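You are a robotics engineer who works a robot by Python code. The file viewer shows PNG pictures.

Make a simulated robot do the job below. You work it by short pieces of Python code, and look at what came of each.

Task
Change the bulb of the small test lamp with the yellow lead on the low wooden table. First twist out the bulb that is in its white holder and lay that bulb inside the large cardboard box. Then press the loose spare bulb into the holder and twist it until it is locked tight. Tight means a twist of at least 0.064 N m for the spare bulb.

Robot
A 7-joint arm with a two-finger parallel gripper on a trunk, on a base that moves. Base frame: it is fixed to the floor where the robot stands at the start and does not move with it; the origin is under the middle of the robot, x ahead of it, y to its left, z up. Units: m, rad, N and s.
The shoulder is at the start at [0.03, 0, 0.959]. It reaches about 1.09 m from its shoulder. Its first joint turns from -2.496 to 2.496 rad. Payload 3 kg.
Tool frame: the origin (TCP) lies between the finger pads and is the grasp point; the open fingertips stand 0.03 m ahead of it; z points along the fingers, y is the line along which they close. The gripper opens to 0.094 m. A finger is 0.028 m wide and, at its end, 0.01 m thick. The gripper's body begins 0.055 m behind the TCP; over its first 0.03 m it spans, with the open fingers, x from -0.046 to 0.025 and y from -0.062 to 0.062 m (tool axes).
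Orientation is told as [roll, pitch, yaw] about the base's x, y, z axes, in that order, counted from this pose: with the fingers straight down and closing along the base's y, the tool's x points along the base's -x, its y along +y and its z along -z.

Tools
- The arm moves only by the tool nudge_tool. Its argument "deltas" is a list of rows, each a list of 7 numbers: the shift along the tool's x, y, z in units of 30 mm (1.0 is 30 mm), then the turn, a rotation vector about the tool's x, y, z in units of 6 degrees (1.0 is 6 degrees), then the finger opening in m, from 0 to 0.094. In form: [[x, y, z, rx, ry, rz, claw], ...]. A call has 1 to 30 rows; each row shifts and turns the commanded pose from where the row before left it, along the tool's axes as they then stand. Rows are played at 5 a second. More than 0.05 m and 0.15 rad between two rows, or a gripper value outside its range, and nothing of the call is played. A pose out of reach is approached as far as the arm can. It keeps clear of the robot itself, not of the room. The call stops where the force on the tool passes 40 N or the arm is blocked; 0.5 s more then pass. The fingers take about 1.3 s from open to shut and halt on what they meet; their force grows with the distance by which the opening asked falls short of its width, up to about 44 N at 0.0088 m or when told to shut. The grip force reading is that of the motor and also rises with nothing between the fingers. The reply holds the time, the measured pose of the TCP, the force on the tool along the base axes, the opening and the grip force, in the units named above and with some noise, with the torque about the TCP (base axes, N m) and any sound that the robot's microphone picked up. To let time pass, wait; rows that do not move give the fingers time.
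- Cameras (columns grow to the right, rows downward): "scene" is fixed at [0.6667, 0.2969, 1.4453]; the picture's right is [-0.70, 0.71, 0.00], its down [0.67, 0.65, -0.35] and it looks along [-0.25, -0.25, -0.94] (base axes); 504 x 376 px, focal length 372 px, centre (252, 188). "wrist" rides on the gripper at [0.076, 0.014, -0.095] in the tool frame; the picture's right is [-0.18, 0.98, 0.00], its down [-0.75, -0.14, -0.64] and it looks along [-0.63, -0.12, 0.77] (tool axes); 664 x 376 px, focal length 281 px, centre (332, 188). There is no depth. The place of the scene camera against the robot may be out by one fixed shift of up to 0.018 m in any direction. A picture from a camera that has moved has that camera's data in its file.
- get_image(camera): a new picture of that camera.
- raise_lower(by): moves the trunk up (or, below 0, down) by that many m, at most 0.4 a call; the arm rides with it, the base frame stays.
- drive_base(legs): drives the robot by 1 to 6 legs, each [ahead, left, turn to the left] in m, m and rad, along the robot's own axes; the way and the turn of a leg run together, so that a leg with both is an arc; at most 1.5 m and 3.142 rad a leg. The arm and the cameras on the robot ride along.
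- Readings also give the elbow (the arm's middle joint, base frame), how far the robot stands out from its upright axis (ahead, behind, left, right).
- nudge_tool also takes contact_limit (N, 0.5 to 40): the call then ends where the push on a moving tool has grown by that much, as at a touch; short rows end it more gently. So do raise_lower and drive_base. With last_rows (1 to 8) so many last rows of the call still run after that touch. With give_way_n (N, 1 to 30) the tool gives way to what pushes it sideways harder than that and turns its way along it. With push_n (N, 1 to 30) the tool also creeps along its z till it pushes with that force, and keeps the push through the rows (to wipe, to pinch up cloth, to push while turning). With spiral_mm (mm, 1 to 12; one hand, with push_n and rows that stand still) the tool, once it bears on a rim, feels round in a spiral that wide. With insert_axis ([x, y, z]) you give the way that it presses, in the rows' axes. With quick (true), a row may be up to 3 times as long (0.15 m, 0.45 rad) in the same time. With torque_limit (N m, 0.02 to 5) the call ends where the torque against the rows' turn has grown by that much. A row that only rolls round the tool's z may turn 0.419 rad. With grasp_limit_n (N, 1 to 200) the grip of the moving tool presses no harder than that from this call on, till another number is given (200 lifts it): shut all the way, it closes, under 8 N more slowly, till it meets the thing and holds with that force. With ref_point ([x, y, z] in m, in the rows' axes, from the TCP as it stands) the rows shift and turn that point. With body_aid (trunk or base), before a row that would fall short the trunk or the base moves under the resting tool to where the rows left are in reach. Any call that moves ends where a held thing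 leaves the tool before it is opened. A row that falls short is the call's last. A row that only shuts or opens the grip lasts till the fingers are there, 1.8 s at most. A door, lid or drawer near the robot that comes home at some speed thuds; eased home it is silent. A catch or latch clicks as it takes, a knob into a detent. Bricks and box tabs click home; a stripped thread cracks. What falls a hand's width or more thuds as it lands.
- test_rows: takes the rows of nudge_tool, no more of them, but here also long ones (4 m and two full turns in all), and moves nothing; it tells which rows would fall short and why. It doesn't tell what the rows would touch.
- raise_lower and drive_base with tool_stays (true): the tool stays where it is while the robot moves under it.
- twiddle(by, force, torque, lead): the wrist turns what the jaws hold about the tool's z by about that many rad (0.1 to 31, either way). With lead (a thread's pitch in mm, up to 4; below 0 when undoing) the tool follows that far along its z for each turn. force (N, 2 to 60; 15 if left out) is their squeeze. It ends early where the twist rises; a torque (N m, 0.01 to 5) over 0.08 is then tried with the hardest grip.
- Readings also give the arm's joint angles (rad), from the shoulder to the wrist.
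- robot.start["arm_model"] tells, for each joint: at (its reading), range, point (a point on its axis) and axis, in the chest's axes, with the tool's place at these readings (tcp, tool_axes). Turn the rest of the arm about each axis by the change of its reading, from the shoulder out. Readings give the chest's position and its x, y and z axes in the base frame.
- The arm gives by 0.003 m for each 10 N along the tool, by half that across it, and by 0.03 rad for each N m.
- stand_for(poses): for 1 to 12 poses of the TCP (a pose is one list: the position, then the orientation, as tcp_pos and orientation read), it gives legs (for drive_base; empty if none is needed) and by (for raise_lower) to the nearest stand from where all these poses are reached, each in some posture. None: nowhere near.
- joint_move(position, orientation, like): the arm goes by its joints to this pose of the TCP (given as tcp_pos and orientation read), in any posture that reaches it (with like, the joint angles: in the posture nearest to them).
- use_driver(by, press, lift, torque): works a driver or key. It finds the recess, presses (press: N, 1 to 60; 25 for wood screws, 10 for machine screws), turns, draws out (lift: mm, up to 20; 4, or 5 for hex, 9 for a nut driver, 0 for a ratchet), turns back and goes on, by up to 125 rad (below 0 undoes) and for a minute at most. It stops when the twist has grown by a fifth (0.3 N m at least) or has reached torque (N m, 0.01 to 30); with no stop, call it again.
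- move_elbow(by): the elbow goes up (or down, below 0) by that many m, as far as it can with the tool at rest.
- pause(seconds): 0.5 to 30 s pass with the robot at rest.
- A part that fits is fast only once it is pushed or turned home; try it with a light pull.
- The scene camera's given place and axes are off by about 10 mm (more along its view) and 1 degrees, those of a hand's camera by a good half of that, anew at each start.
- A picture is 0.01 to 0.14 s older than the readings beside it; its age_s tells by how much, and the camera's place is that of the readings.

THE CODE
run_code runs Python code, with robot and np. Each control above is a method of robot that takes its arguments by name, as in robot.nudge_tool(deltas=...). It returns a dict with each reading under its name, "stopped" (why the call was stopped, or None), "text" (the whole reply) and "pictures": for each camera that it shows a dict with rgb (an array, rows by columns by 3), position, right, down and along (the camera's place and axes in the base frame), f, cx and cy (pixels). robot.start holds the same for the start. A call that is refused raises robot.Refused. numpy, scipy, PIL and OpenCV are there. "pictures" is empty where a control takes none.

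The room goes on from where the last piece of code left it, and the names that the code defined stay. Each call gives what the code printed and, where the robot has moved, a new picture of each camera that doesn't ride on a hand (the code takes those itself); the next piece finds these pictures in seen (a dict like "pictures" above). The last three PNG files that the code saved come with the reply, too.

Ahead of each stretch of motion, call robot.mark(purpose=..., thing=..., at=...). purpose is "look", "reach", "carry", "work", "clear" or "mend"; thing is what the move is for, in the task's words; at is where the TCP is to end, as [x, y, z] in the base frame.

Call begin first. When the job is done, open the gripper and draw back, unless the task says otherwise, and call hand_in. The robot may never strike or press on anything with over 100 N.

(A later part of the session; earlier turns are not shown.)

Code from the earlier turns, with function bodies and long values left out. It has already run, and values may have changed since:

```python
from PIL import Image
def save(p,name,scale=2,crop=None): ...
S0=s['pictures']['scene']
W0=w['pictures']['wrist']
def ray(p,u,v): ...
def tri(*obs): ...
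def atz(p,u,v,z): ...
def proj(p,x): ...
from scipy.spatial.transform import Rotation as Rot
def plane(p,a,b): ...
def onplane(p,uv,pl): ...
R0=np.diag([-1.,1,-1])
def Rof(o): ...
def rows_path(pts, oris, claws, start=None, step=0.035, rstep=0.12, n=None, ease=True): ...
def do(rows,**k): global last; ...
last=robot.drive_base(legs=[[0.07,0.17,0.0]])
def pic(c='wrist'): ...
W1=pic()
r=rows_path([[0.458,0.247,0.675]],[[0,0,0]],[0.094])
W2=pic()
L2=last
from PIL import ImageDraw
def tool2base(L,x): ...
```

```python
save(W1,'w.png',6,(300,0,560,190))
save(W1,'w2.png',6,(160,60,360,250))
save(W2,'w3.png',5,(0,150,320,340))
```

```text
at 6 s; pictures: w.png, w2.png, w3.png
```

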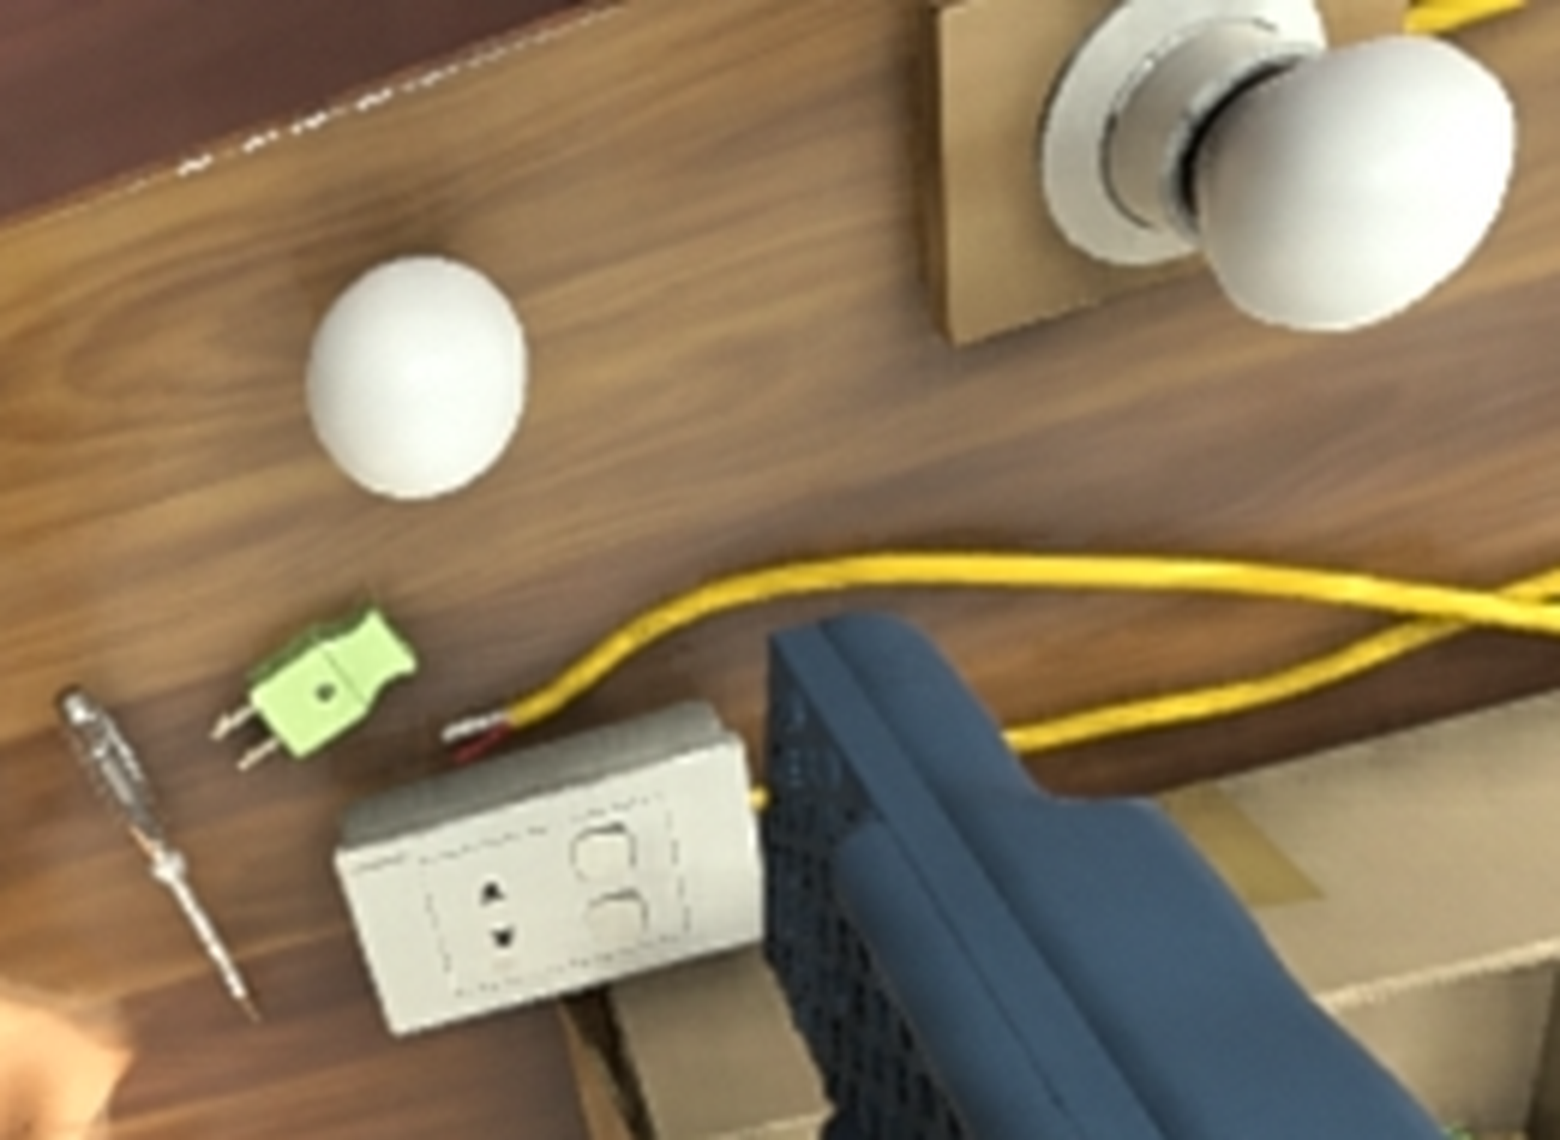

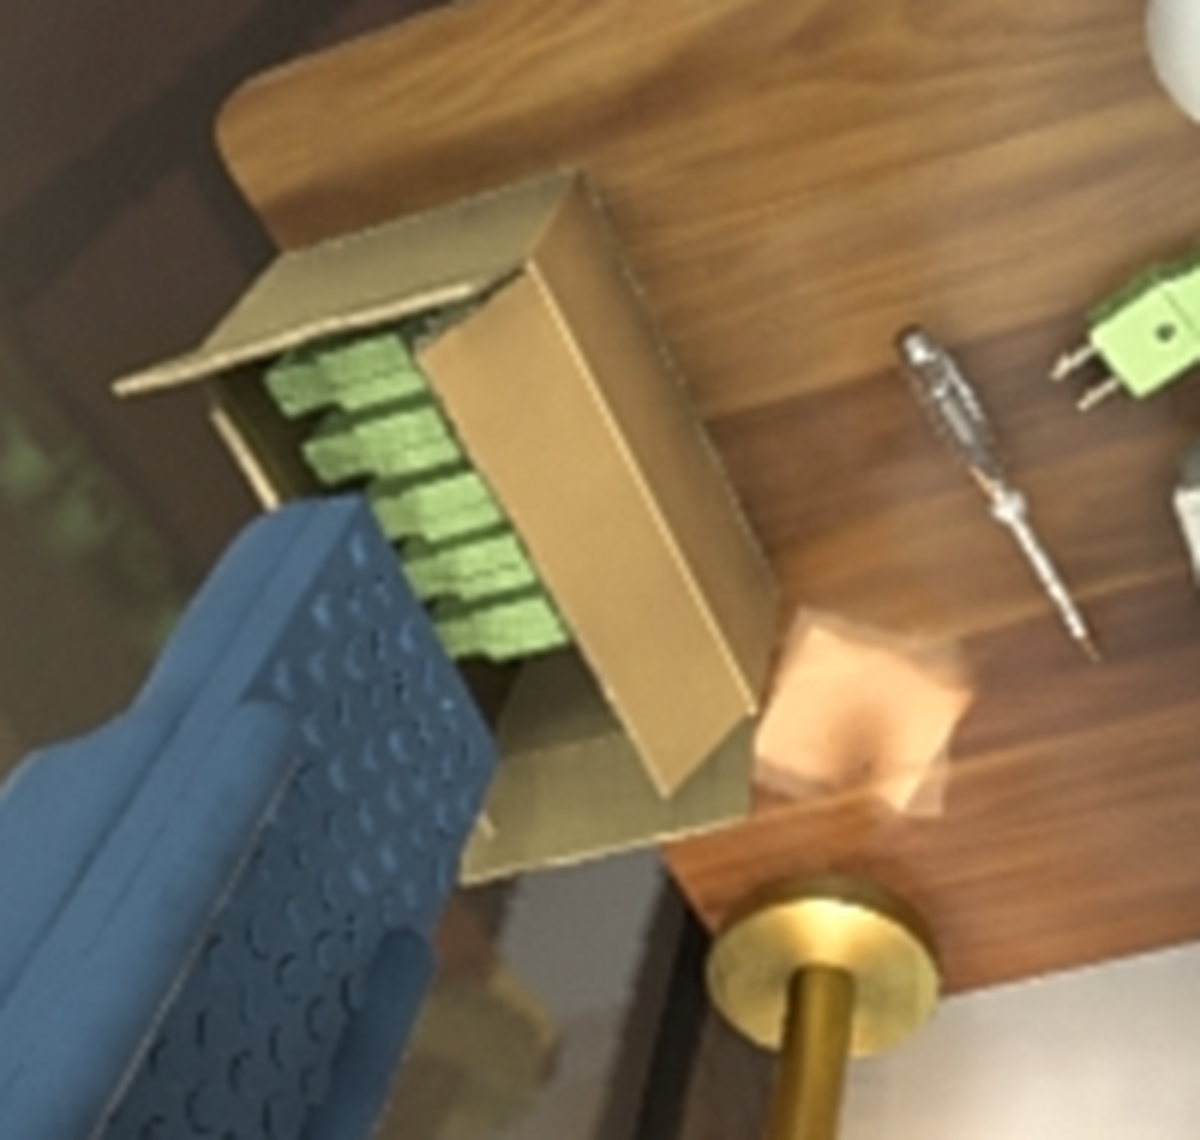

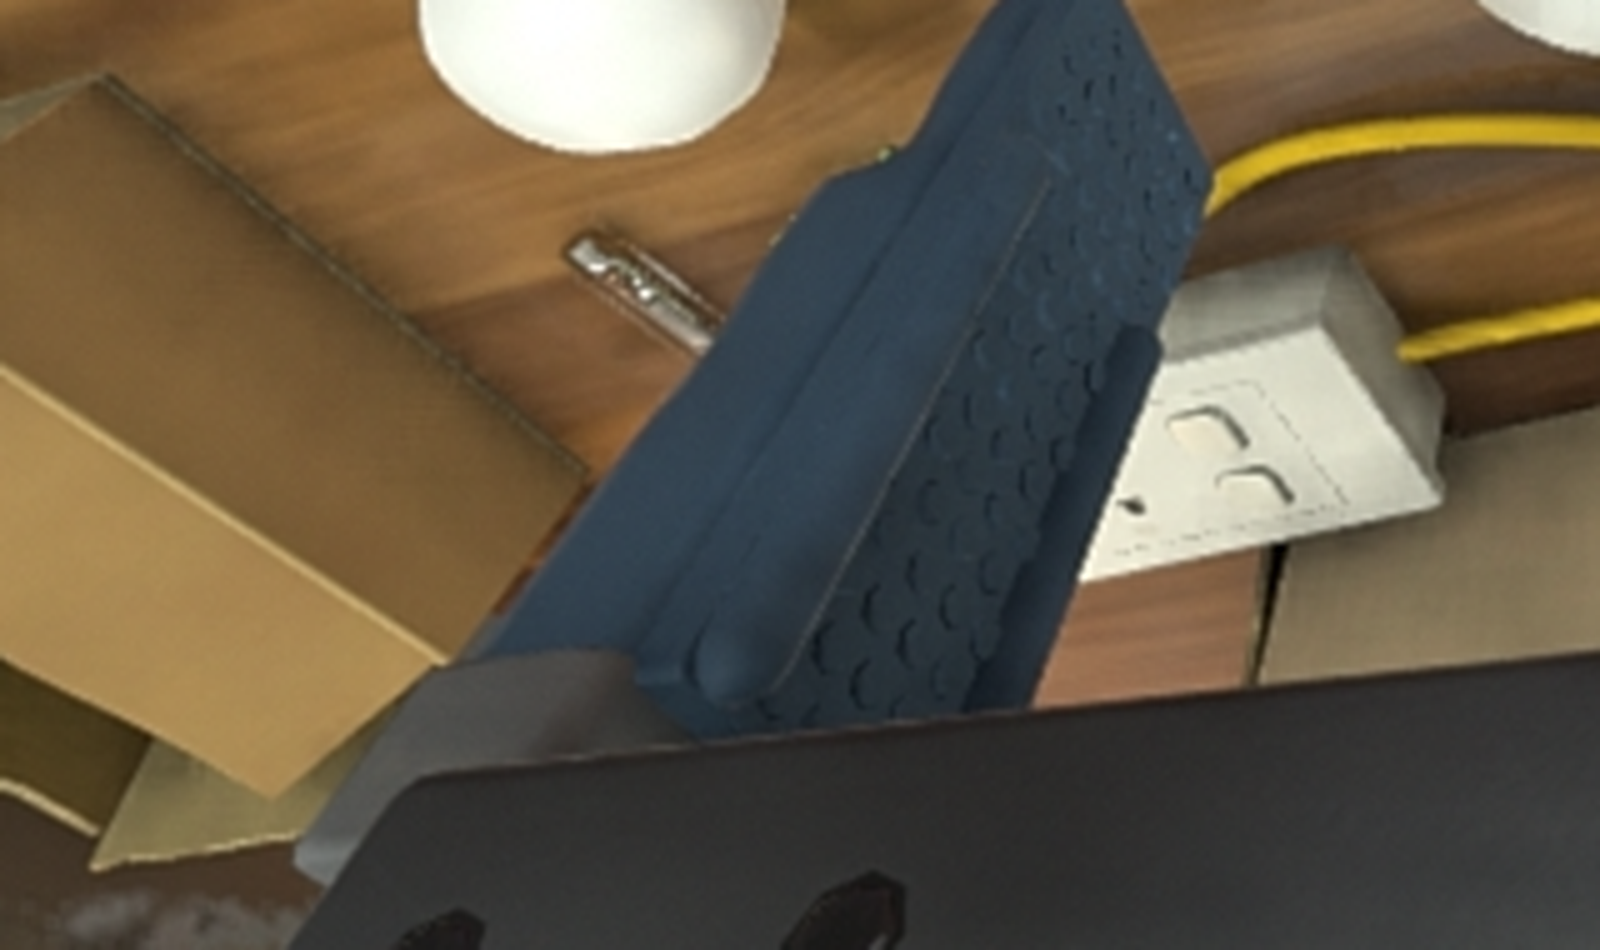

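```python
from scipy.optimize import least_squares
from scipy.ndimage import map_coordinates
def edge(p,c,angs,r0,r1):
    B=p['rgb'][:,:,2].astype(float);out=[]
    for a in np.radians(angs):
        rr=np.arange(r0,r1,0.1);u=c[0]+rr*np.cos(a);v=c[1]+rr*np.sin(a)
        b=map_coordinates(B,[v-.5,u-.5],order=1,mode='nearest');g=b[:-20]-b[20:];i=np.argmax(g)
        if g[i]<40: continue
        lo=b[min(len(b)-1,i+28)];hi=b[max(0,i-8)];m=(lo+hi)/2
        j=i+np.argmin(abs(b[i:i+21]-m));out.append((u[j],v[j]))
    return np.array(out)
Rc=Rof(L2['orientation']).T@np.c_[W2['right'],W2['down'],W2['along']]
tc=Rof(L2['orientation']).T@(W2['position']-np.array(L2['tcp_pos']));print(Rc,tc)
Ws=[W0,W1,W2]
c6=lambda x0,y0,x,y,s=6:(x0+x/s,y0+y/s)
PT={
 'bA':{0:c6(440,0,766,487),1:c6(300,0,952,347)},
 'bB':{0:c6(440,0,820,186),1:c6(300,0,940,8),2:c6(240,0,88,328)},
 'bC':{0:c6(440,0,1317,36),2:c6(240,0,795,72)},
 'sk':{0:c6(480,110,258,190),1:c6(300,0,742,738),2:c6(0,150,1320,322,5)},
 'hole':{1:c6(300,0,503,938),2:c6(0,150,1132,506,5)},
 'tape':{0:c6(480,110,828,345),1:c6(300,0,1324,896),2:(401,257.5)},
 'x1':{0:(364,109.5),1:c6(160,60,578,170),2:c6(0,150,102,72,5)},
 'x2':{0:(383,195),1:c6(160,60,755,712),2:c6(0,150,445,662,5)},
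 'x3':{0:(374,207.5),1:c6(160,60,667,798),2:c6(0,150,272,798,5)},
 'x4':{1:c6(160,60,460,884),2:c6(0,150,90,868,5)},
 'tip':{0:(429,183),1:c6(300,0,258,1020)},
}
del PT['hole']
SP={'old':{0:edge(W0,(652,63),range(70,130,8),12,30),1:edge(W1,(527,30),range(-70,130,10),15,36),2:edge(W2,(322.5,122),range(0,181,10),30,46)},
    'spare':{0:edge(W0,(494,88.5),range(-70,130,10),12,26),1:edge(W1,(369.5,63),range(-20,200,10),12,26),2:edge(W2,(120,150),range(40,230,10),22,46)}}
FG=[((1,-1),(220.5,143)),((-1,-1),(242.8,184.7)),((1,1),(428.3,106.2)),((-1,1),(427.3,159.7))]
def corr(p,x,dp=0):
    Rw=np.c_[p['right'],p['down'],p['along']];Rt=Rw@Rc.T
    R=Rw@Rot.from_rotvec(x[3:6]).as_matrix()
    q=dict(p);q.update(position=p['position']+Rt@x[:3]+dp,right=R[:,0],down=R[:,1],along=R[:,2]);return q
def res(x,verbose=False):
    dp=x[9:9+3*len(Ws)].reshape(-1,3)
    C=[corr(w,x,d) for w,d in zip(Ws,dp)];r=list(x[:3]/0.003)+list(x[3:6]/0.006)+[(x[6]-0.014)/0.001,(x[7]-0.049)/0.002,(x[8]-0.03)/0.001]+list(dp.ravel()/0.0005)
    C2=corr(W2,x)
    for (sx,sy),uv in FG:
        e=proj(C2,tool2base(L2,[sx*x[6],sy*x[7],x[8]]))-uv;r+=list(e/0.6)
        if verbose: print('finger',e.round(2))
    i=9+3*len(Ws)
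    for k,o in PT.items():
        e=np.concatenate([proj(C[j],x[i:i+3])-uv for j,uv in o.items()]);r+=list(e/0.6)
        if verbose: print(k,x[i:i+3].round(4),e.round(1))
        i+=3
    for k,o in SP.items():
        for j,E in o.items():
            e=[]
            for uv in E:
                oo,d=ray(C[j],*uv);v=x[i:i+3]-oo;e.append((np.linalg.norm(np.cross(v,d))-x[i+3])/np.linalg.norm(v)*281)
            r+=list(np.array(e)/0.7)
            if verbose: print(k,j,x[i:i+4].round(4),np.round(e,1))
        i+=4
    return np.array(r)
def ba():
    x0=np.r_[np.zeros(6),0.014,0.049,0.03,np.zeros(3*len(Ws)),np.concatenate([tri(*[(Ws[j],*uv) for j,uv in o.items()])[0] for o in PT.values()]),0.46,0.247,0.6,0.025,0.47,0.062,0.575,0.025]
    s=least_squares(res,x0,x_scale=0.001,loss='soft_l1');res(s.x,True);print(s.x[:9+3*len(Ws)].round(4));return s.x
X=ba()
```

```text
[[-0.18279648 -0.7533766  -0.63160236]
 [ 0.9831     -0.141      -0.1163    ]
 [-0.0014484  -0.64226302  0.76650865]] [ 0.07867925  0.0146     -0.09296438]
finger [-0.01 -0.35]
finger [0.1  1.52]
finger [0.19 0.37]
finger [-0.25 -1.21]
bA [0.5066 0.1967 0.5242] [-0.1  0.3  0.1 -0.3]
bB [0.4339 0.1885 0.5209] [ 0.2  0.1 -0.2  0.4  0.  -0.3]
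bC [0.4225 0.2876 0.5199] [-0.  -0.1  0.   0. ]
sk [0.5962 0.1425 0.5409] [-0.1 -0.1  0.  -0.3  0.1  0.3]
tape [0.6546 0.2903 0.5775] [ 0.1  0.1  0.2  0.3 -0.2 -0.3]
x1 [ 0.4981 -0.1232  0.5087] [-0.5 -0.9  0.5 -0.1 -0.   0.6]
x2 [ 0.6464 -0.1094  0.5708] [-0.2 -1.   0.1  0.1  0.   0.3]
x3 [ 0.6456 -0.1302  0.6056] [-0.3  0.4  0.4 -0.6 -0.   0.1]
x4 [ 0.6666 -0.2036  0.6072] [-0. -0.  0.  0.]
tip [ 0.6855 -0.0092  0.5147] [-0.1  0.6  0.1 -0.5]
old 0 [0.4651 0.2424 0.6028 0.0251] [-0.1  0.1  0.2  0.1  0.2 -0.1  0.   0.3]
old 1 [0.4651 0.2424 0.6028 0.0251] [ 0.2  0.1 -0.1  0.   0.2  0.1 -0.1 -0.1  0.  -0.1  0.   0.1 -0.1 -0.
  0.   0.2  0.1  0.1 -0.1 -0.3]
old 2 [0.4651 0.2424 0.6028 0.0251] [-0.2 -0.6  0.1  0.4  0.5  0.3  0.1 -0.2 -0.5 -0.1 -0.3 -0.4 -0.   0.2
  0.3  0.5  0.3 -0.2 -0.4]
spare 0 [0.477  0.062  0.5669 0.0249] [ 0.1  0.3  0.2  0.   0.1  0.2  0.2  0.  -0.1 -0.1 -0.   0.1 -0.1  0.1
 -0.3 -0.3 -0.2  0.   0.1 -0.2]
spare 1 [0.477  0.062  0.5669 0.0249] [-0.  -0.1 -0.2 -0.1 -0.  -0.   0.2  0.1  0.1  0.1 -0.   0.2  0.2  0.3
  0.1 -0.1 -0.2  0.1 -0.1  0.1  0.1 -0.1]
spare 2 [0.477  0.062  0.5669 0.0249] [-0.1  0.1  0.2 -0.4 -0.4 -0.1  0.2  0.2  0.2  0.2  0.1  0.2  0.2 -0.2
 -0.5 -0.1 -0.  -0.2  0.2]
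[-0.0033  0.0043  0.0007 -0.     -0.0117 -0.0001  0.0144  0.0508  0.0299
  0.0002 -0.0006  0.0001 -0.0002  0.0008 -0.0004  0.0001 -0.0001  0.0002]
at 6 s; pictures: none, as the robot has not moved
```

```python
robot.mark(purpose='reach',thing='bulb in the white holder',at=[0.4651,0.2424,0.608])
r=rows_path([[0.4651,0.2424,0.645],[0.4651,0.2424,0.608]],[[0,0,0]]*2,[0.08,0.066],start=([0.458,0.247,0.675],[0,0,0],0.094),step=0.016)
do(r)
L3=last;W3=pic();save(W3,'w.png',2)
print(proj(corr(W3,X),[0.4651,0.2424,0.6028]),W3['position'])
```

```text
t: 7.3
tcp_pos: [0.4641, 0.2412, 0.6089]
orientation: [-0.002, -0.001, -0.002]
ft_force: [1.0, -0.5, -0.2]
ft_torque: [-0.01, 0.01, 0.04]
grip_width: 0.0675
grip_force: 0.0
joint angles: [-0.367, 0.438, 0.283, 0.506, 0.534, -0.091, -0.702]
elbow: [0.4998, 0.2039, 1.0686]
joints allow a turn about the tool's z of: [4.538, -4.887]
trunk travel left (down, up): [-0.05, 0.34]
robot x, y, heading: [0.0713, 0.1711, -0.002]
stands out: [0.5, 0.294, 0.271, 0.271]
chest position: [0.0726, 0.171, 1.0431]
chest axes: [[1.0, -0.0001, -0.0025], [0.0001, 1.0, -0.0011], [0.0025, 0.0011, 1.0]]
[324.61742026 175.91703421] [0.3869 0.2572 0.7036]
at 7 s; pictures: scene, w.png
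```

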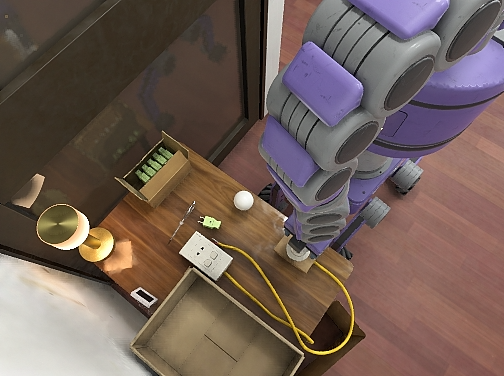

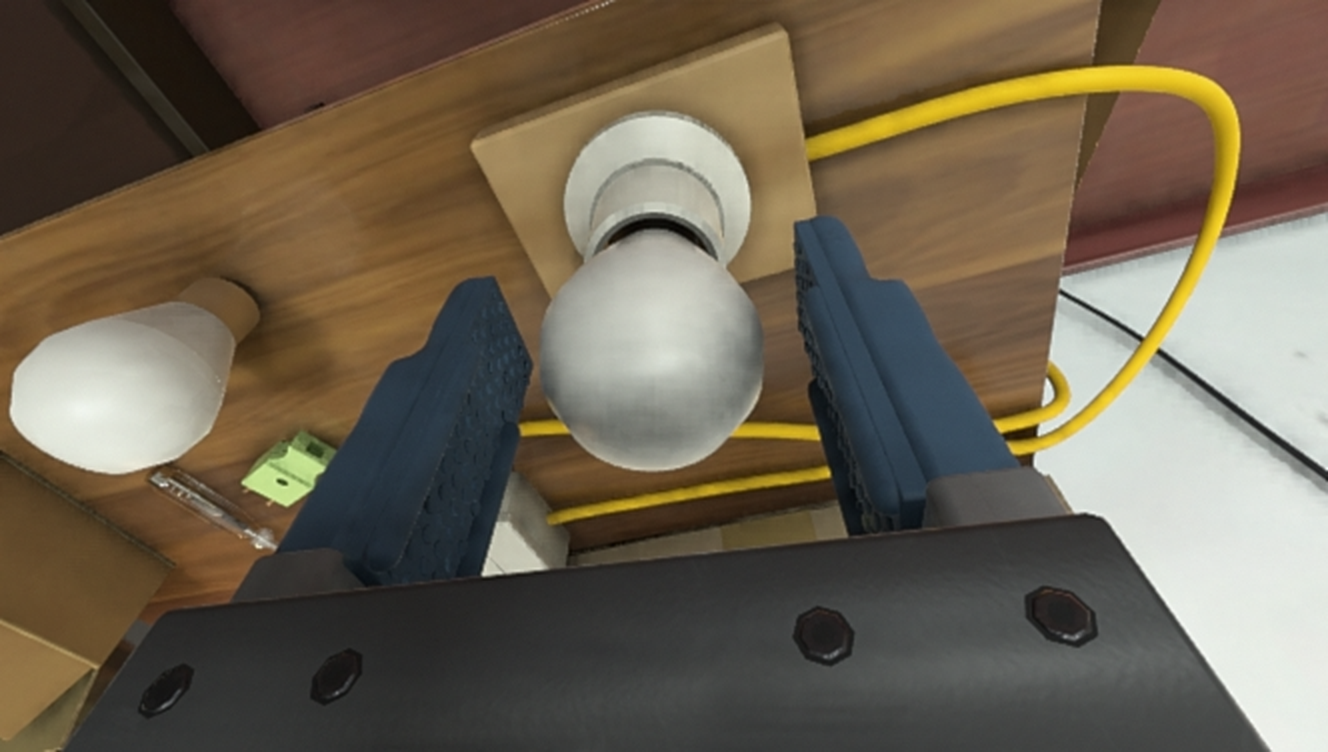

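```python
Ws.append(W3)
PT['bB'][3]=(235.5,72.5);PT['bC'][3]=(393.5,15.5);PT['x2'][3]=(48,333.5)
SP['old'][3]=edge(W3,(326,179),[0,10,20,30,60,70,80,90,100,110,120,150,160,170,180],48,62)
SP['spare'][3]=edge(W3,(58,196),range(40,230,10),28,56)
X=ba()
save(W3,'w.png',6,(230,0,430,170))
```

```text
finger [-0.01 -0.37]
finger [0.1  1.47]
finger [0.23 0.39]
finger [-0.3  -1.27]
bA [0.5071 0.1973 0.5251] [-0.1  0.3  0.1 -0.3]
bB [0.4348 0.1891 0.5219] [ 0.3  0.4 -0.2  0.7  0.1  0.  -0.1 -0.5]
bC [0.4229 0.2878 0.5212] [-0.   0.  -0.  -0.1  0.   0.1]
sk [0.5966 0.1432 0.542 ] [-0.1 -0.2 -0.  -0.3  0.1  0.3]
tape [0.6545 0.2907 0.5791] [ 0.1  0.1  0.2  0.2 -0.1 -0.2]
x1 [ 0.499  -0.1225  0.5088] [-0.5 -0.9  0.5 -0.1 -0.   0.5]
x2 [ 0.6464 -0.1085  0.572 ] [-0.1 -1.1  0.   0.  -0.6  0.4  0.5 -0. ]
x3 [ 0.6462 -0.1296  0.6061] [-0.3  0.3  0.4 -0.6 -0.   0.1]
x4 [ 0.6673 -0.2028  0.6076] [-0.  -0.1  0.   0. ]
tip [ 0.6863 -0.0083  0.5155] [-0.1  0.5  0.1 -0.5]
old 0 [0.4652 0.2427 0.6046 0.0248] [-0.1  0.1  0.2  0.2  0.2 -0.   0.1  0.4]
old 1 [0.4652 0.2427 0.6046 0.0248] [ 0.3  0.2 -0.1  0.1  0.1  0.1 -0.2 -0.2 -0.1 -0.1 -0.1 -0.  -0.2 -0.1
  0.   0.2  0.2  0.2  0.  -0.1]
old 2 [0.4652 0.2427 0.6046 0.0248] [-0.1 -0.5  0.1  0.4  0.4  0.2 -0.  -0.3 -0.6 -0.3 -0.4 -0.5 -0.2  0.1
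  0.2  0.5  0.4 -0.1 -0.2]
old 3 [0.4652 0.2427 0.6046 0.0248] [-0.3  0.4 -0.1 -0.1  0.1  0.3  0.1  0.2  0.3  0.  -0.7]
spare 0 [0.4776 0.0626 0.5672 0.025 ] [ 0.1  0.3  0.2  0.   0.1  0.2  0.2  0.1 -0.1 -0.1  0.   0.2 -0.   0.1
 -0.2 -0.3 -0.1  0.   0.1 -0.2]
spare 1 [0.4776 0.0626 0.5672 0.025 ] [-0.  -0.2 -0.3 -0.2 -0.  -0.   0.2  0.2  0.1  0.2 -0.   0.2  0.2  0.3
  0.1 -0.1 -0.3  0.  -0.1  0.   0.  -0.1]
spare 2 [0.4776 0.0626 0.5672 0.025 ] [-0.1  0.1  0.2 -0.3 -0.3  0.1  0.3  0.3  0.4  0.4  0.2  0.3  0.4 -0.1
 -0.5 -0.1 -0.1 -0.3  0.1]
spare 3 [0.4776 0.0626 0.5672 0.025 ] [-0.2  0.1 -0.4 -0.5  0.1  0.5  0.1 -0.1 -0.6 -0.6 -0.5 -0.2  0.4  0.3
 -0.4  0.2 -0.1 -0.1  0.3]
[-0.0029  0.004   0.0007 -0.0022 -0.0097  0.0004  0.0144  0.0508  0.0299
  0.0002 -0.0006  0.     -0.0003  0.001  -0.0003  0.0005  0.0001  0.0006
 -0.0004 -0.0002 -0.0002]
at 7 s; pictures: w.png
```

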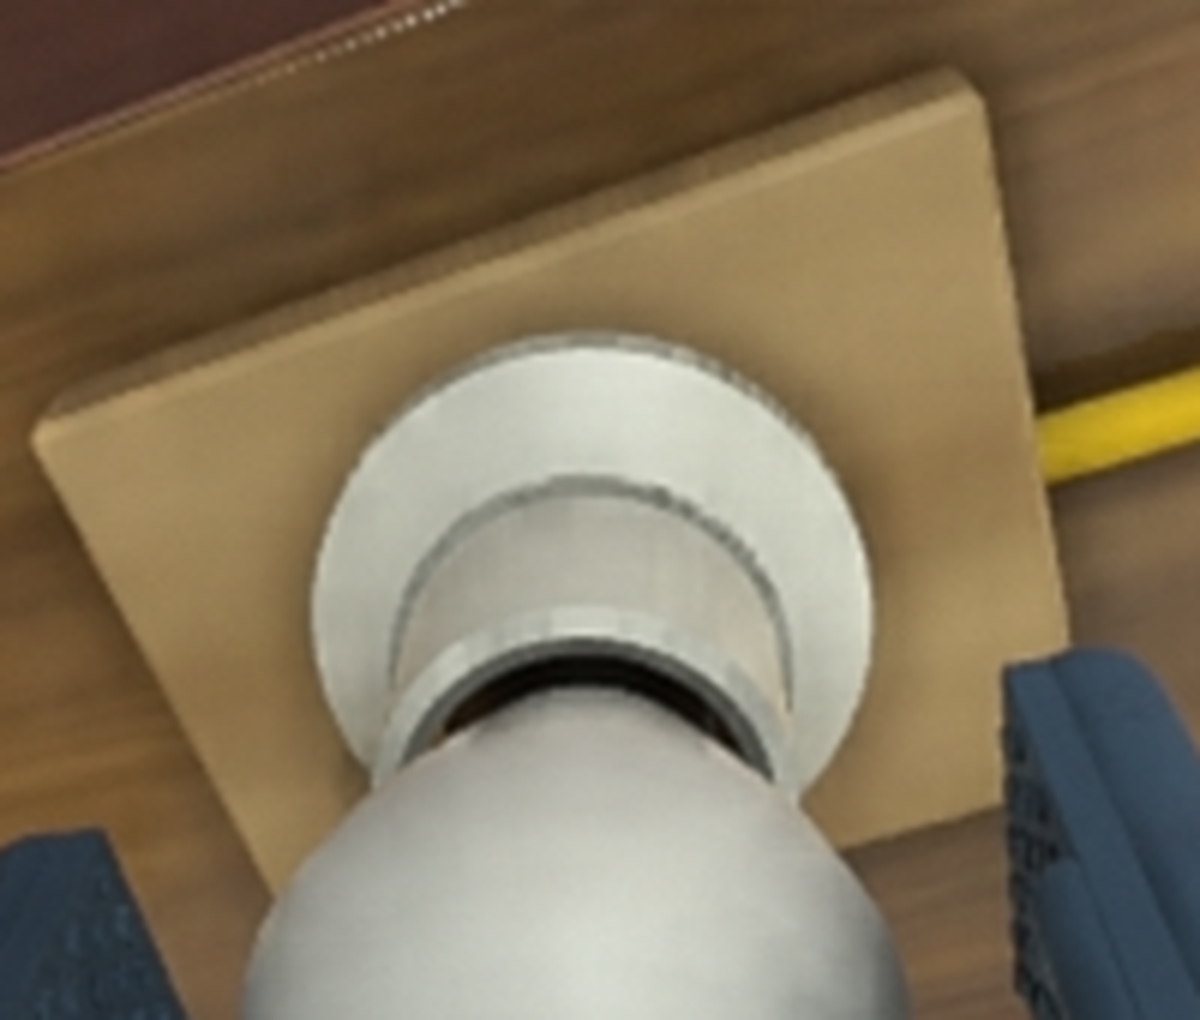

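```python
for i in range(6):
    g=robot.get_image(camera='wrist');p=g['pictures']['wrist'];print(p['position'],p['along'],p['right'])
print(g['text'],g['taken'])
print(last['pictures'].keys())
for L in (L2,L3):
    if 'wrist' in L['pictures']:
        p=L['pictures']['wrist'];print(p['position'],Rof(L['orientation']).T@(p['position']-np.array(L['tcp_pos'])))
```

```text
[0.3869 0.2572 0.7036] [ 0.6326 -0.1196 -0.7651] [ 0.1842  0.9828 -0.0013]
[0.3869 0.2572 0.7036] [ 0.6326 -0.1196 -0.7651] [ 0.1842  0.9828 -0.0013]
[0.3869 0.2572 0.7036] [ 0.6326 -0.1196 -0.7651] [ 0.1842  0.9828 -0.0013]
[0.3869 0.2572 0.7036] [ 0.6326 -0.1196 -0.7651] [ 0.1842  0.9828 -0.0013]
[0.3869 0.2572 0.7036] [ 0.6326 -0.1196 -0.7651] [ 0.1842  0.9828 -0.0013]
[0.3869 0.2572 0.7036] [ 0.6326 -0.1196 -0.7651] [ 0.1842  0.9828 -0.0013]
taken 
dict_keys([])
at 7 s; pictures: none, as the robot has not moved
```

```python
ors=[[0,0.003,0],[0,0.003,0],[0,0.003,0],[-0.002,-0.001,-0.002]]
Rs=[Rof(o).T@np.c_[w['right'],w['down'],w['along']] for o,w in zip(ors,Ws)]
for q in Rs: print(q.round(4).ravel())
Rc=Rot.from_matrix(Rs).mean().as_matrix();tc=np.array([0.076,0.014,-0.095])
def pose(w):
    Rt=Rot.from_matrix(np.c_[w['right'],w['down'],w['along']]@Rc.T).as_matrix()
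    return {'tcp_pos':(w['position']-Rt@tc).round(4),'orientation':Rot.from_matrix(Rt@R0).as_euler('xyz').round(4)}
for w in Ws: print(pose(w))
L2=pose(W2)
X=ba()
```

```text
[-1.848e-01 -7.527e-01 -6.319e-01  9.828e-01 -1.421e-01 -1.182e-01
 -9.000e-04 -6.429e-01  7.659e-01]
[-1.847e-01 -7.533e-01 -6.313e-01  9.828e-01 -1.416e-01 -1.186e-01
 -1.000e-04 -6.424e-01  7.664e-01]
[-0.1828 -0.7534 -0.6316  0.9831 -0.141  -0.1163 -0.0014 -0.6423  0.7665]
[-1.822e-01 -7.532e-01 -6.321e-01  9.832e-01 -1.399e-01 -1.168e-01
 -5.000e-04 -6.428e-01  7.660e-01]
{'tcp_pos': array([ 0.3566, -0.1509,  0.8796]), 'orientation': array([ 0.0001,  0.0026, -0.0012])}
{'tcp_pos': array([0.4262, 0.0183, 0.8809]), 'orientation': array([-0.0006,  0.0034, -0.0011])}
{'tcp_pos': array([0.4558, 0.2477, 0.6761]), 'orientation': array([0.0008, 0.0033, 0.0009])}
{'tcp_pos': array([0.463 , 0.2429, 0.6087]), 'orientation': array([-0.0023, -0.0012, -0.0006])}
finger [ 0.   -0.33]
finger [0.09 1.37]
finger [0.19 0.31]
finger [-0.27 -1.45]
bA [0.5043 0.1981 0.5233] [-0.1  0.3  0.1 -0.3]
bB [0.4319 0.1898 0.5201] [ 0.3  0.4 -0.2  0.7  0.1  0.  -0.1 -0.5]
bC [0.4201 0.2886 0.5194] [-0.   0.1 -0.  -0.1  0.   0.1]
sk [0.5938 0.1439 0.5402] [-0.1 -0.2 -0.  -0.3  0.1  0.3]
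tape [0.6517 0.2914 0.5773] [ 0.1  0.1  0.1  0.2 -0.1 -0.2]
x1 [ 0.4962 -0.1218  0.507 ] [-0.5 -0.9  0.5 -0.1 -0.   0.5]
x2 [ 0.6436 -0.1077  0.5702] [-0.1 -1.1  0.   0.  -0.6  0.4  0.5 -0. ]
x3 [ 0.6434 -0.1288  0.6042] [-0.3  0.3  0.4 -0.6 -0.   0.1]
x4 [ 0.6645 -0.2021  0.6057] [-0.  -0.1  0.   0. ]
tip [ 0.6835 -0.0075  0.5136] [-0.1  0.5  0.1 -0.5]
old 0 [0.4624 0.2435 0.6028 0.0248] [-0.1  0.1  0.2  0.2  0.2 -0.   0.1  0.4]
old 1 [0.4624 0.2435 0.6028 0.0248] [ 0.3  0.2 -0.1  0.1  0.1  0.1 -0.2 -0.2 -0.1 -0.1 -0.1 -0.  -0.2 -0.1
  0.   0.2  0.2  0.2  0.  -0.1]
old 2 [0.4624 0.2435 0.6028 0.0248] [-0.1 -0.5  0.1  0.4  0.4  0.2 -0.  -0.3 -0.6 -0.3 -0.4 -0.5 -0.2  0.1
  0.2  0.5  0.4 -0.1 -0.3]
old 3 [0.4624 0.2435 0.6028 0.0248] [-0.3  0.4 -0.1 -0.1  0.1  0.3  0.1  0.2  0.3  0.  -0.7]
spare 0 [0.4747 0.0634 0.5653 0.025 ] [ 0.1  0.3  0.2  0.   0.1  0.2  0.2  0.1 -0.1 -0.1  0.   0.2 -0.   0.1
 -0.2 -0.3 -0.1  0.   0.1 -0.2]
spare 1 [0.4747 0.0634 0.5653 0.025 ] [-0.  -0.2 -0.3 -0.2 -0.1 -0.   0.2  0.1  0.1  0.1 -0.   0.2  0.2  0.3
  0.1 -0.1 -0.3  0.  -0.1  0.   0.  -0.1]
spare 2 [0.4747 0.0634 0.5653 0.025 ] [-0.1  0.1  0.2 -0.3 -0.3  0.1  0.3  0.3  0.4  0.4  0.2  0.3  0.4 -0.1
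 -0.5 -0.1 -0.1 -0.3  0.1]
spare 3 [0.4747 0.0634 0.5653 0.025 ] [-0.2  0.1 -0.4 -0.5  0.1  0.5  0.1 -0.1 -0.6 -0.6 -0.5 -0.2  0.4  0.3
 -0.4  0.2 -0.1 -0.1  0.3]
[-0.0002  0.0048  0.0025 -0.0019 -0.0098  0.0004  0.0144  0.0509  0.0298
  0.0002 -0.0006  0.     -0.0002  0.001  -0.0003  0.0005  0.0001  0.0005
 -0.0004 -0.0002 -0.0002]
at 7 s; pictures: none, as the robot has not moved
```

```python
robot.mark(purpose='reach',thing='bulb in the white holder',at=[0.4626,0.2433,0.6087])
do([[0.0004/0.03,0.0003/0.03,0,0,0,0,0.0],[0,0,0,0,0,0,0.0]]+[[0,0,0,0,0,0,0.0]]*4,grasp_limit_n=15)
W4=pic();save(W4,'w.png',2);print(pose(W4))
```

```text
t: 10.1
tcp_pos: [0.4637, 0.2417, 0.6092]
orientation: [-0.002, -0.001, -0.001]
ft_force: [0.5, -0.3, 0.1]
mean force: [0.43, -0.17, 0.84]
ft_torque: [0.06, -0.03, 0.03]
grip_width: 0.0484
grip_force: 12.8
joint angles: [-0.367, 0.436, 0.281, 0.506, 0.536, -0.091, -0.7]
elbow: [0.4991, 0.2074, 1.0668]
joints allow a turn about the tool's z of: [4.538, -4.887]
trunk travel left (down, up): [-0.05, 0.34]
robot x, y, heading: [0.0713, 0.1711, -0.002]
stands out: [0.499, 0.294, 0.271, 0.271]
chest position: [0.0724, 0.171, 1.0431]
chest axes: [[1.0, 0.0, -0.0024], [0.0, 1.0, -0.0011], [0.0024, 0.0011, 1.0]]
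{'tcp_pos': array([0.4627, 0.2434, 0.609 ]), 'orientation': array([-0.0026, -0.0008, -0.0005])}
at 10 s; pictures: scene, w.png
```

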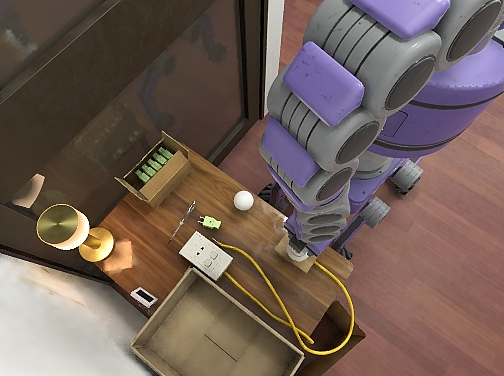

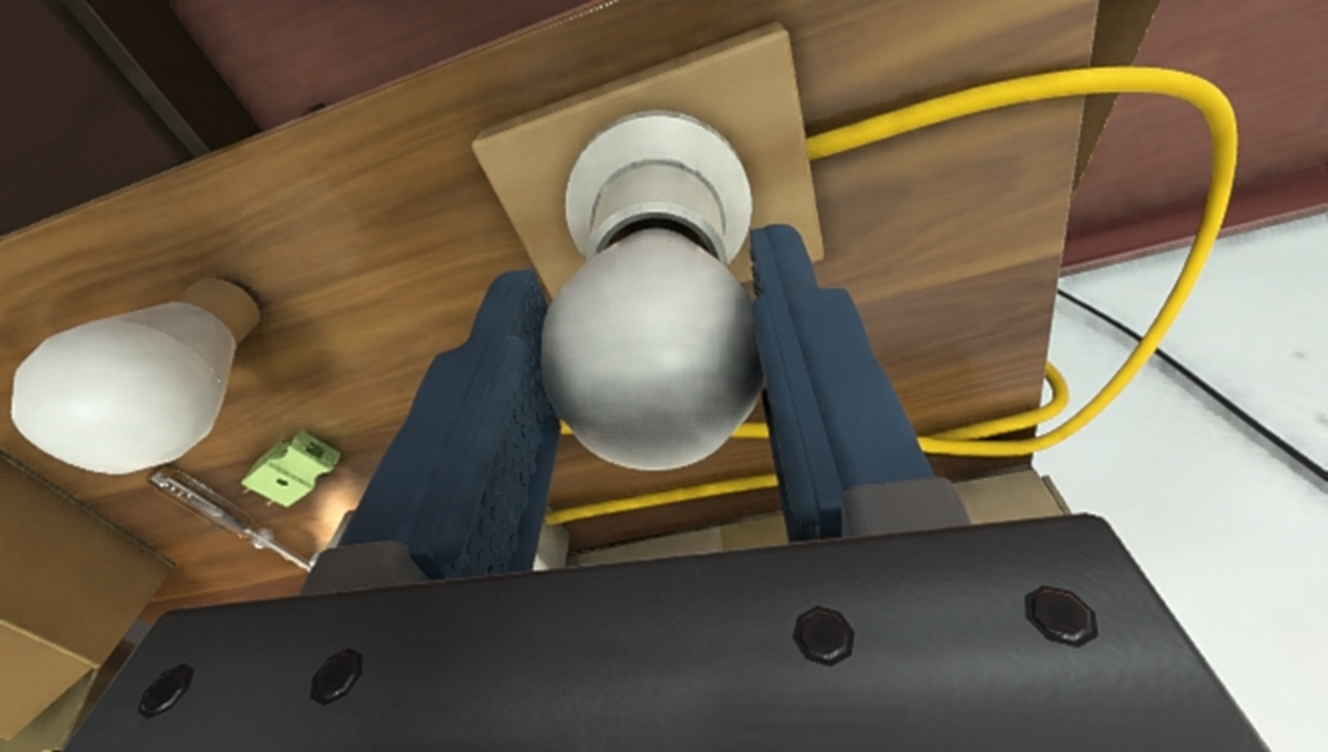

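```python
robot.mark(purpose='work',thing='bulb in the white holder',at=[0.4626,0.2433,0.609])
BP={'bA':[0.5043,0.1981,0.5233],'bB':[0.4319,0.1898,0.5201],'bC':[0.4201,0.2886,0.5194]}
def show(name='w.png',scale=2,crop=None,extra=()):
    w=pic();c=corr(w,X);im=Image.fromarray(w['rgb'].astype(np.uint8));o=np.zeros(2)
    if crop: im=im.crop(crop);o=np.array(crop[:2])
    im=im.resize((im.width*scale,im.height*scale),Image.LANCZOS);d=ImageDraw.Draw(im)
    for q in list(BP.values())+list(extra):
        u,v=(proj(c,q)-o)*scale;d.ellipse([u-3,v-3,u+3,v+3],outline='red')
    im.save(name);print(pose(w));return w
def do(rows,**k):
    global last
    last=robot.nudge_tool(deltas=rows,**k);brief(last);return last
def brief(r):
    print(' | '.join(l for l in r['text'].split('\n') if not l.startswith(('elbow','trunk','robot x','stands','chest'))),'| stopped:',r['stopped'])
U=np.radians(6)
do([[0,0,0,0,0,-0.05/U,0.0]]*5,torque_limit=0.3)
W5=show()
```

```text
t: 11.5 | tcp_pos: [0.464, 0.2421, 0.6097] | orientation: [0.0, -0.002, 0.247] | ft_force: [-0.4, 0.5, 0.4] | ft_torque: [-0.02, 0.07, -0.06] | grip_width: 0.0484 | grip_force: 13.6 | joint angles: [-0.349, 0.436, 0.255, 0.508, 0.487, -0.089, -0.867] | joints allow a turn about the tool's z of: [4.712, -4.712] | stopped: None
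{'tcp_pos': array([0.4619, 0.2427, 0.6102]), 'orientation': array([-0.002 , -0.0023,  0.2484])}
at 11 s; pictures: scene, w.png
```

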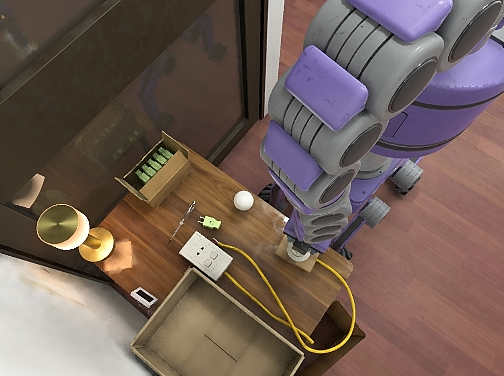

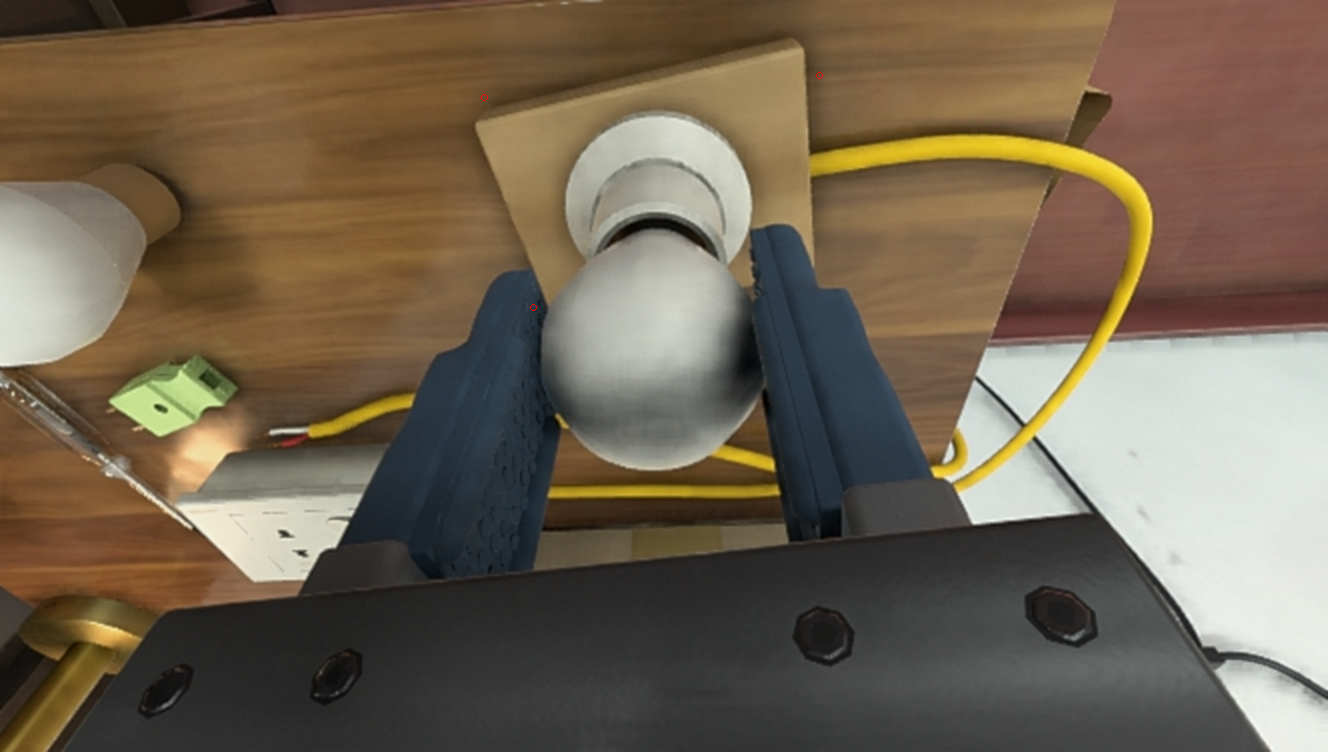

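```python
def board(w,uvB,uvC):
    c=corr(w,X);B=atz(c,*uvB,0.5198);C=atz(c,*uvC,0.5198);d=C-B
    print(B,C,'len',np.linalg.norm(d).round(4),'angle deg',np.degrees(np.arctan2(-d[0],d[1])).round(1))
board(W4,(236,72.5),(394,15.5));board(W5,(237.7,62),(402,24))
```

```text
[0.4325 0.1904 0.5198] [0.4201 0.2894 0.5198] len 0.0998 angle deg 7.1
[0.4398 0.1857 0.5198] [0.4134 0.2825 0.5198] len 0.1003 angle deg 15.3
at 11 s; pictures: none, as the robot has not moved
```

```python
robot.mark(purpose='work',thing='bulb in the white holder',at=[0.462,0.243,0.607])
do([[0,0,0,0,0,0,0.0]]*3+[[0,0,0,0,0,-0.05/U,0.0]]*4,push_n=12,torque_limit=0.4)
W6=show()
```

```text
t: 13.2 | tcp_pos: [0.4642, 0.2416, 0.6096] | orientation: [-0.004, -0.008, 0.442] | ft_force: [1.8, -3.9, 13.0] | ft_torque: [-0.03, -0.05, -0.13] | grip_width: 0.0484 | grip_force: 12.7 | joint angles: [-0.323, 0.438, 0.213, 0.51, 0.401, -0.089, -0.923] | joints allow a turn about the tool's z of: [5.061, -4.538] | stopped: None
{'tcp_pos': array([0.4625, 0.243 , 0.6088]), 'orientation': array([-0.0047, -0.0086,  0.4421])}
at 13 s; pictures: scene, w.png
```

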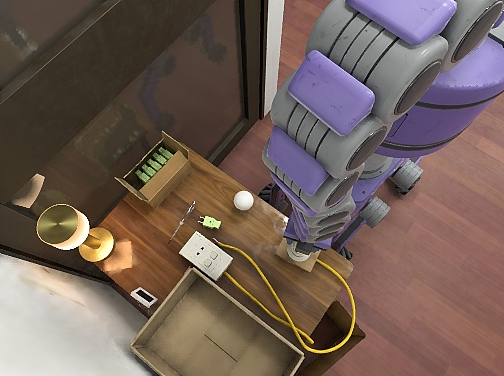

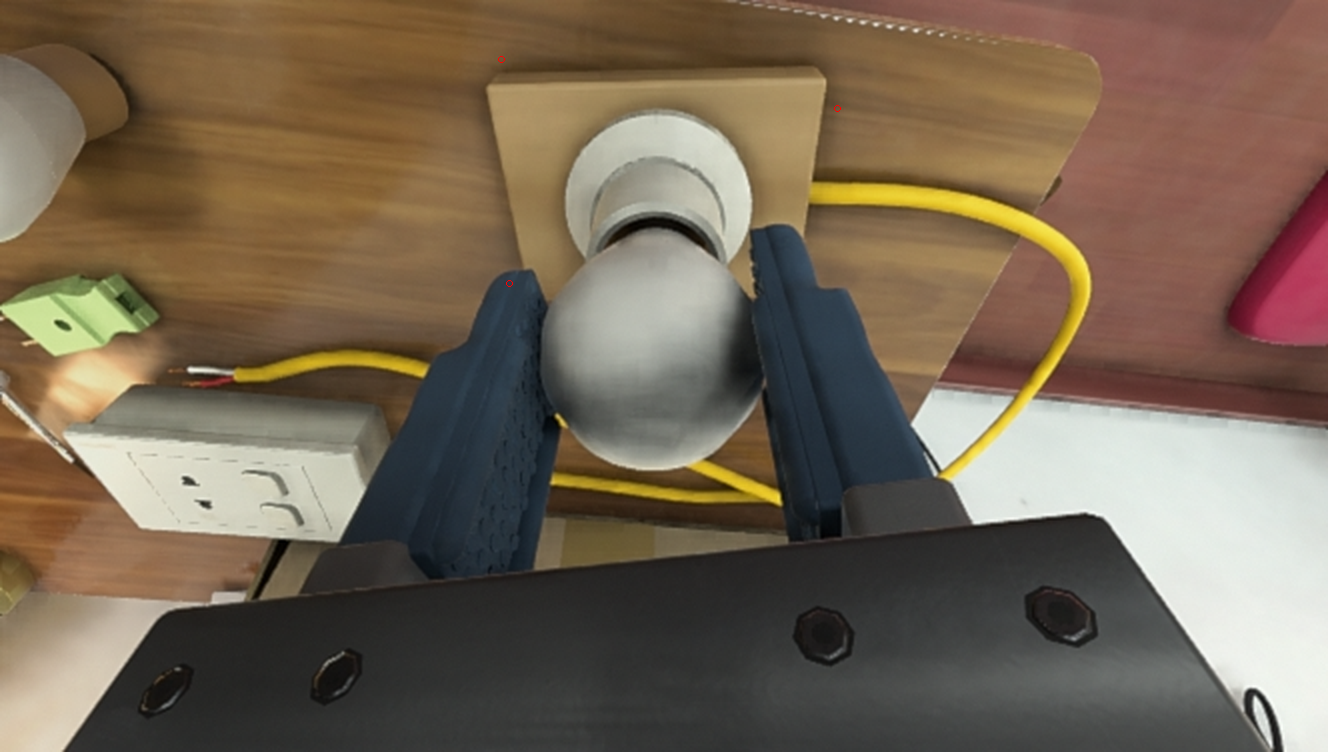

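```python
board(W6,(243.3,43.5),(413,39.5))
do([[0,0,0,0,0,-0.07/U,0.0]]*7,push_n=12,torque_limit=0.15)
W7=show()
```

```text
[0.4404 0.186  0.5198] [0.4135 0.2817 0.5198] len 0.0994 angle deg 15.7
t: 14.9 | tcp_pos: [0.4654, 0.2422, 0.609] | orientation: [-0.007, -0.004, 0.931] | ft_force: [3.6, -5.3, 11.3] | ft_torque: [-0.02, -0.08, -0.04] | grip_width: 0.0484 | grip_force: 13.0 | joint angles: [-0.255, 0.44, 0.096, 0.511, 0.206, -0.08, -1.061] | joints allow a turn about the tool's z of: [5.411, -4.014] | stopped: None
{'tcp_pos': array([0.4642, 0.2424, 0.6093]), 'orientation': array([-0.0083, -0.003 ,  0.9289])}
at 15 s; pictures: scene, w.png
```

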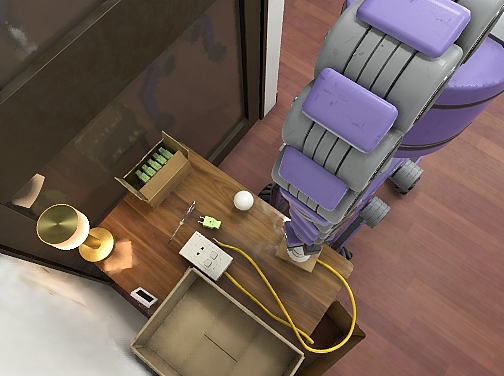

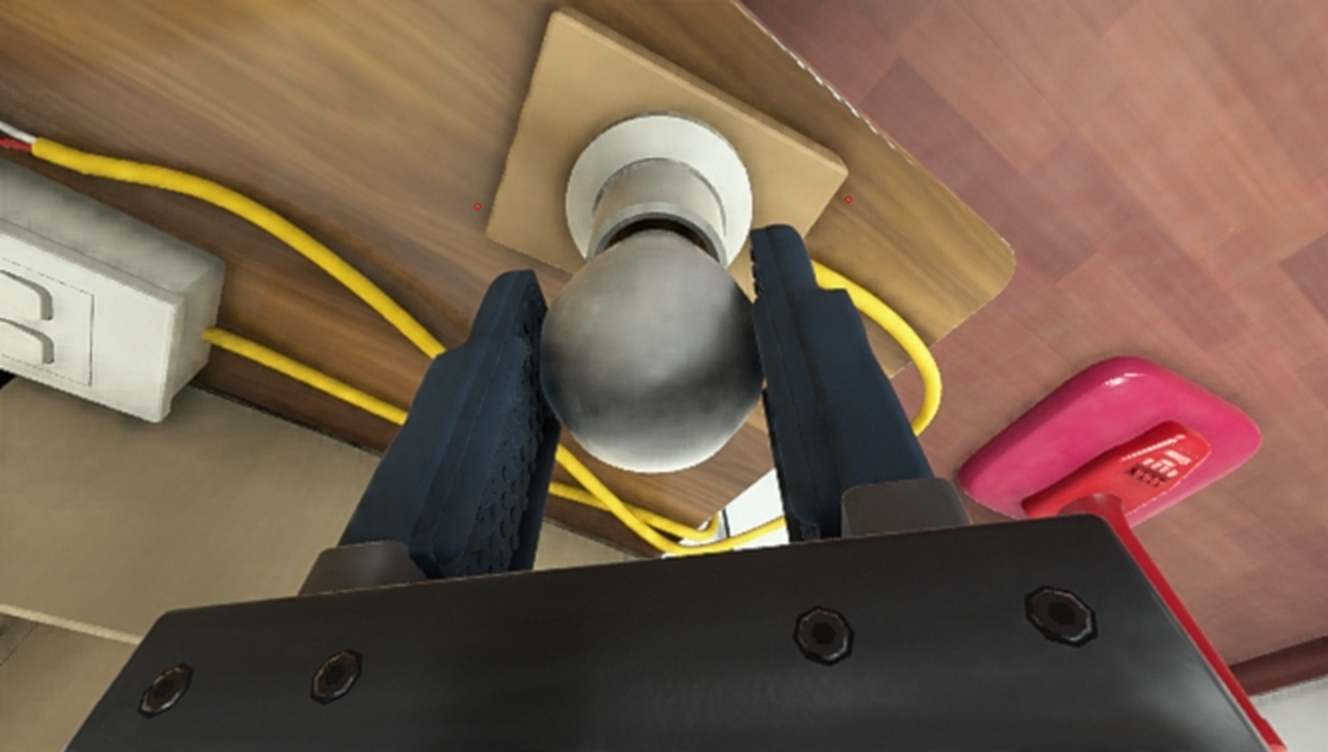

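```python
board(W7,(276.5,5.5),(424.5,87))
def tl(w,d): return list(Rof(pose(w)['orientation']).T@np.array(d)/0.03)
rows=[tl(W7,[0.0005,-0.0008,0.001])+[0,0,-0.08/U,0.0]]+[[0,0,0,0,0,-0.15/U,0.0]]*9
do(rows,push_n=5,torque_limit=0.12)
W8=show()
```

```text
[0.4426 0.1847 0.5198] [0.4148 0.2813 0.5198] len 0.1005 angle deg 16.1
t: 17.4 | tcp_pos: [0.4641, 0.243, 0.6113] | orientation: [-0.003, 0.003, 2.37] | ft_force: [1.0, -0.4, 4.4] | ft_torque: [-0.01, -0.03, -0.04] | grip_width: 0.0484 | grip_force: 12.6 | joint angles: [-0.07, 0.438, -0.208, 0.51, -0.417, -0.086, -1.491] | joints allow a turn about the tool's z of: [6.283, -2.618] | stopped: None
{'tcp_pos': array([0.4653, 0.2437, 0.6094]), 'orientation': array([-0.0055,  0.0026,  2.3685])}
at 17 s; pictures: scene, w.png
```

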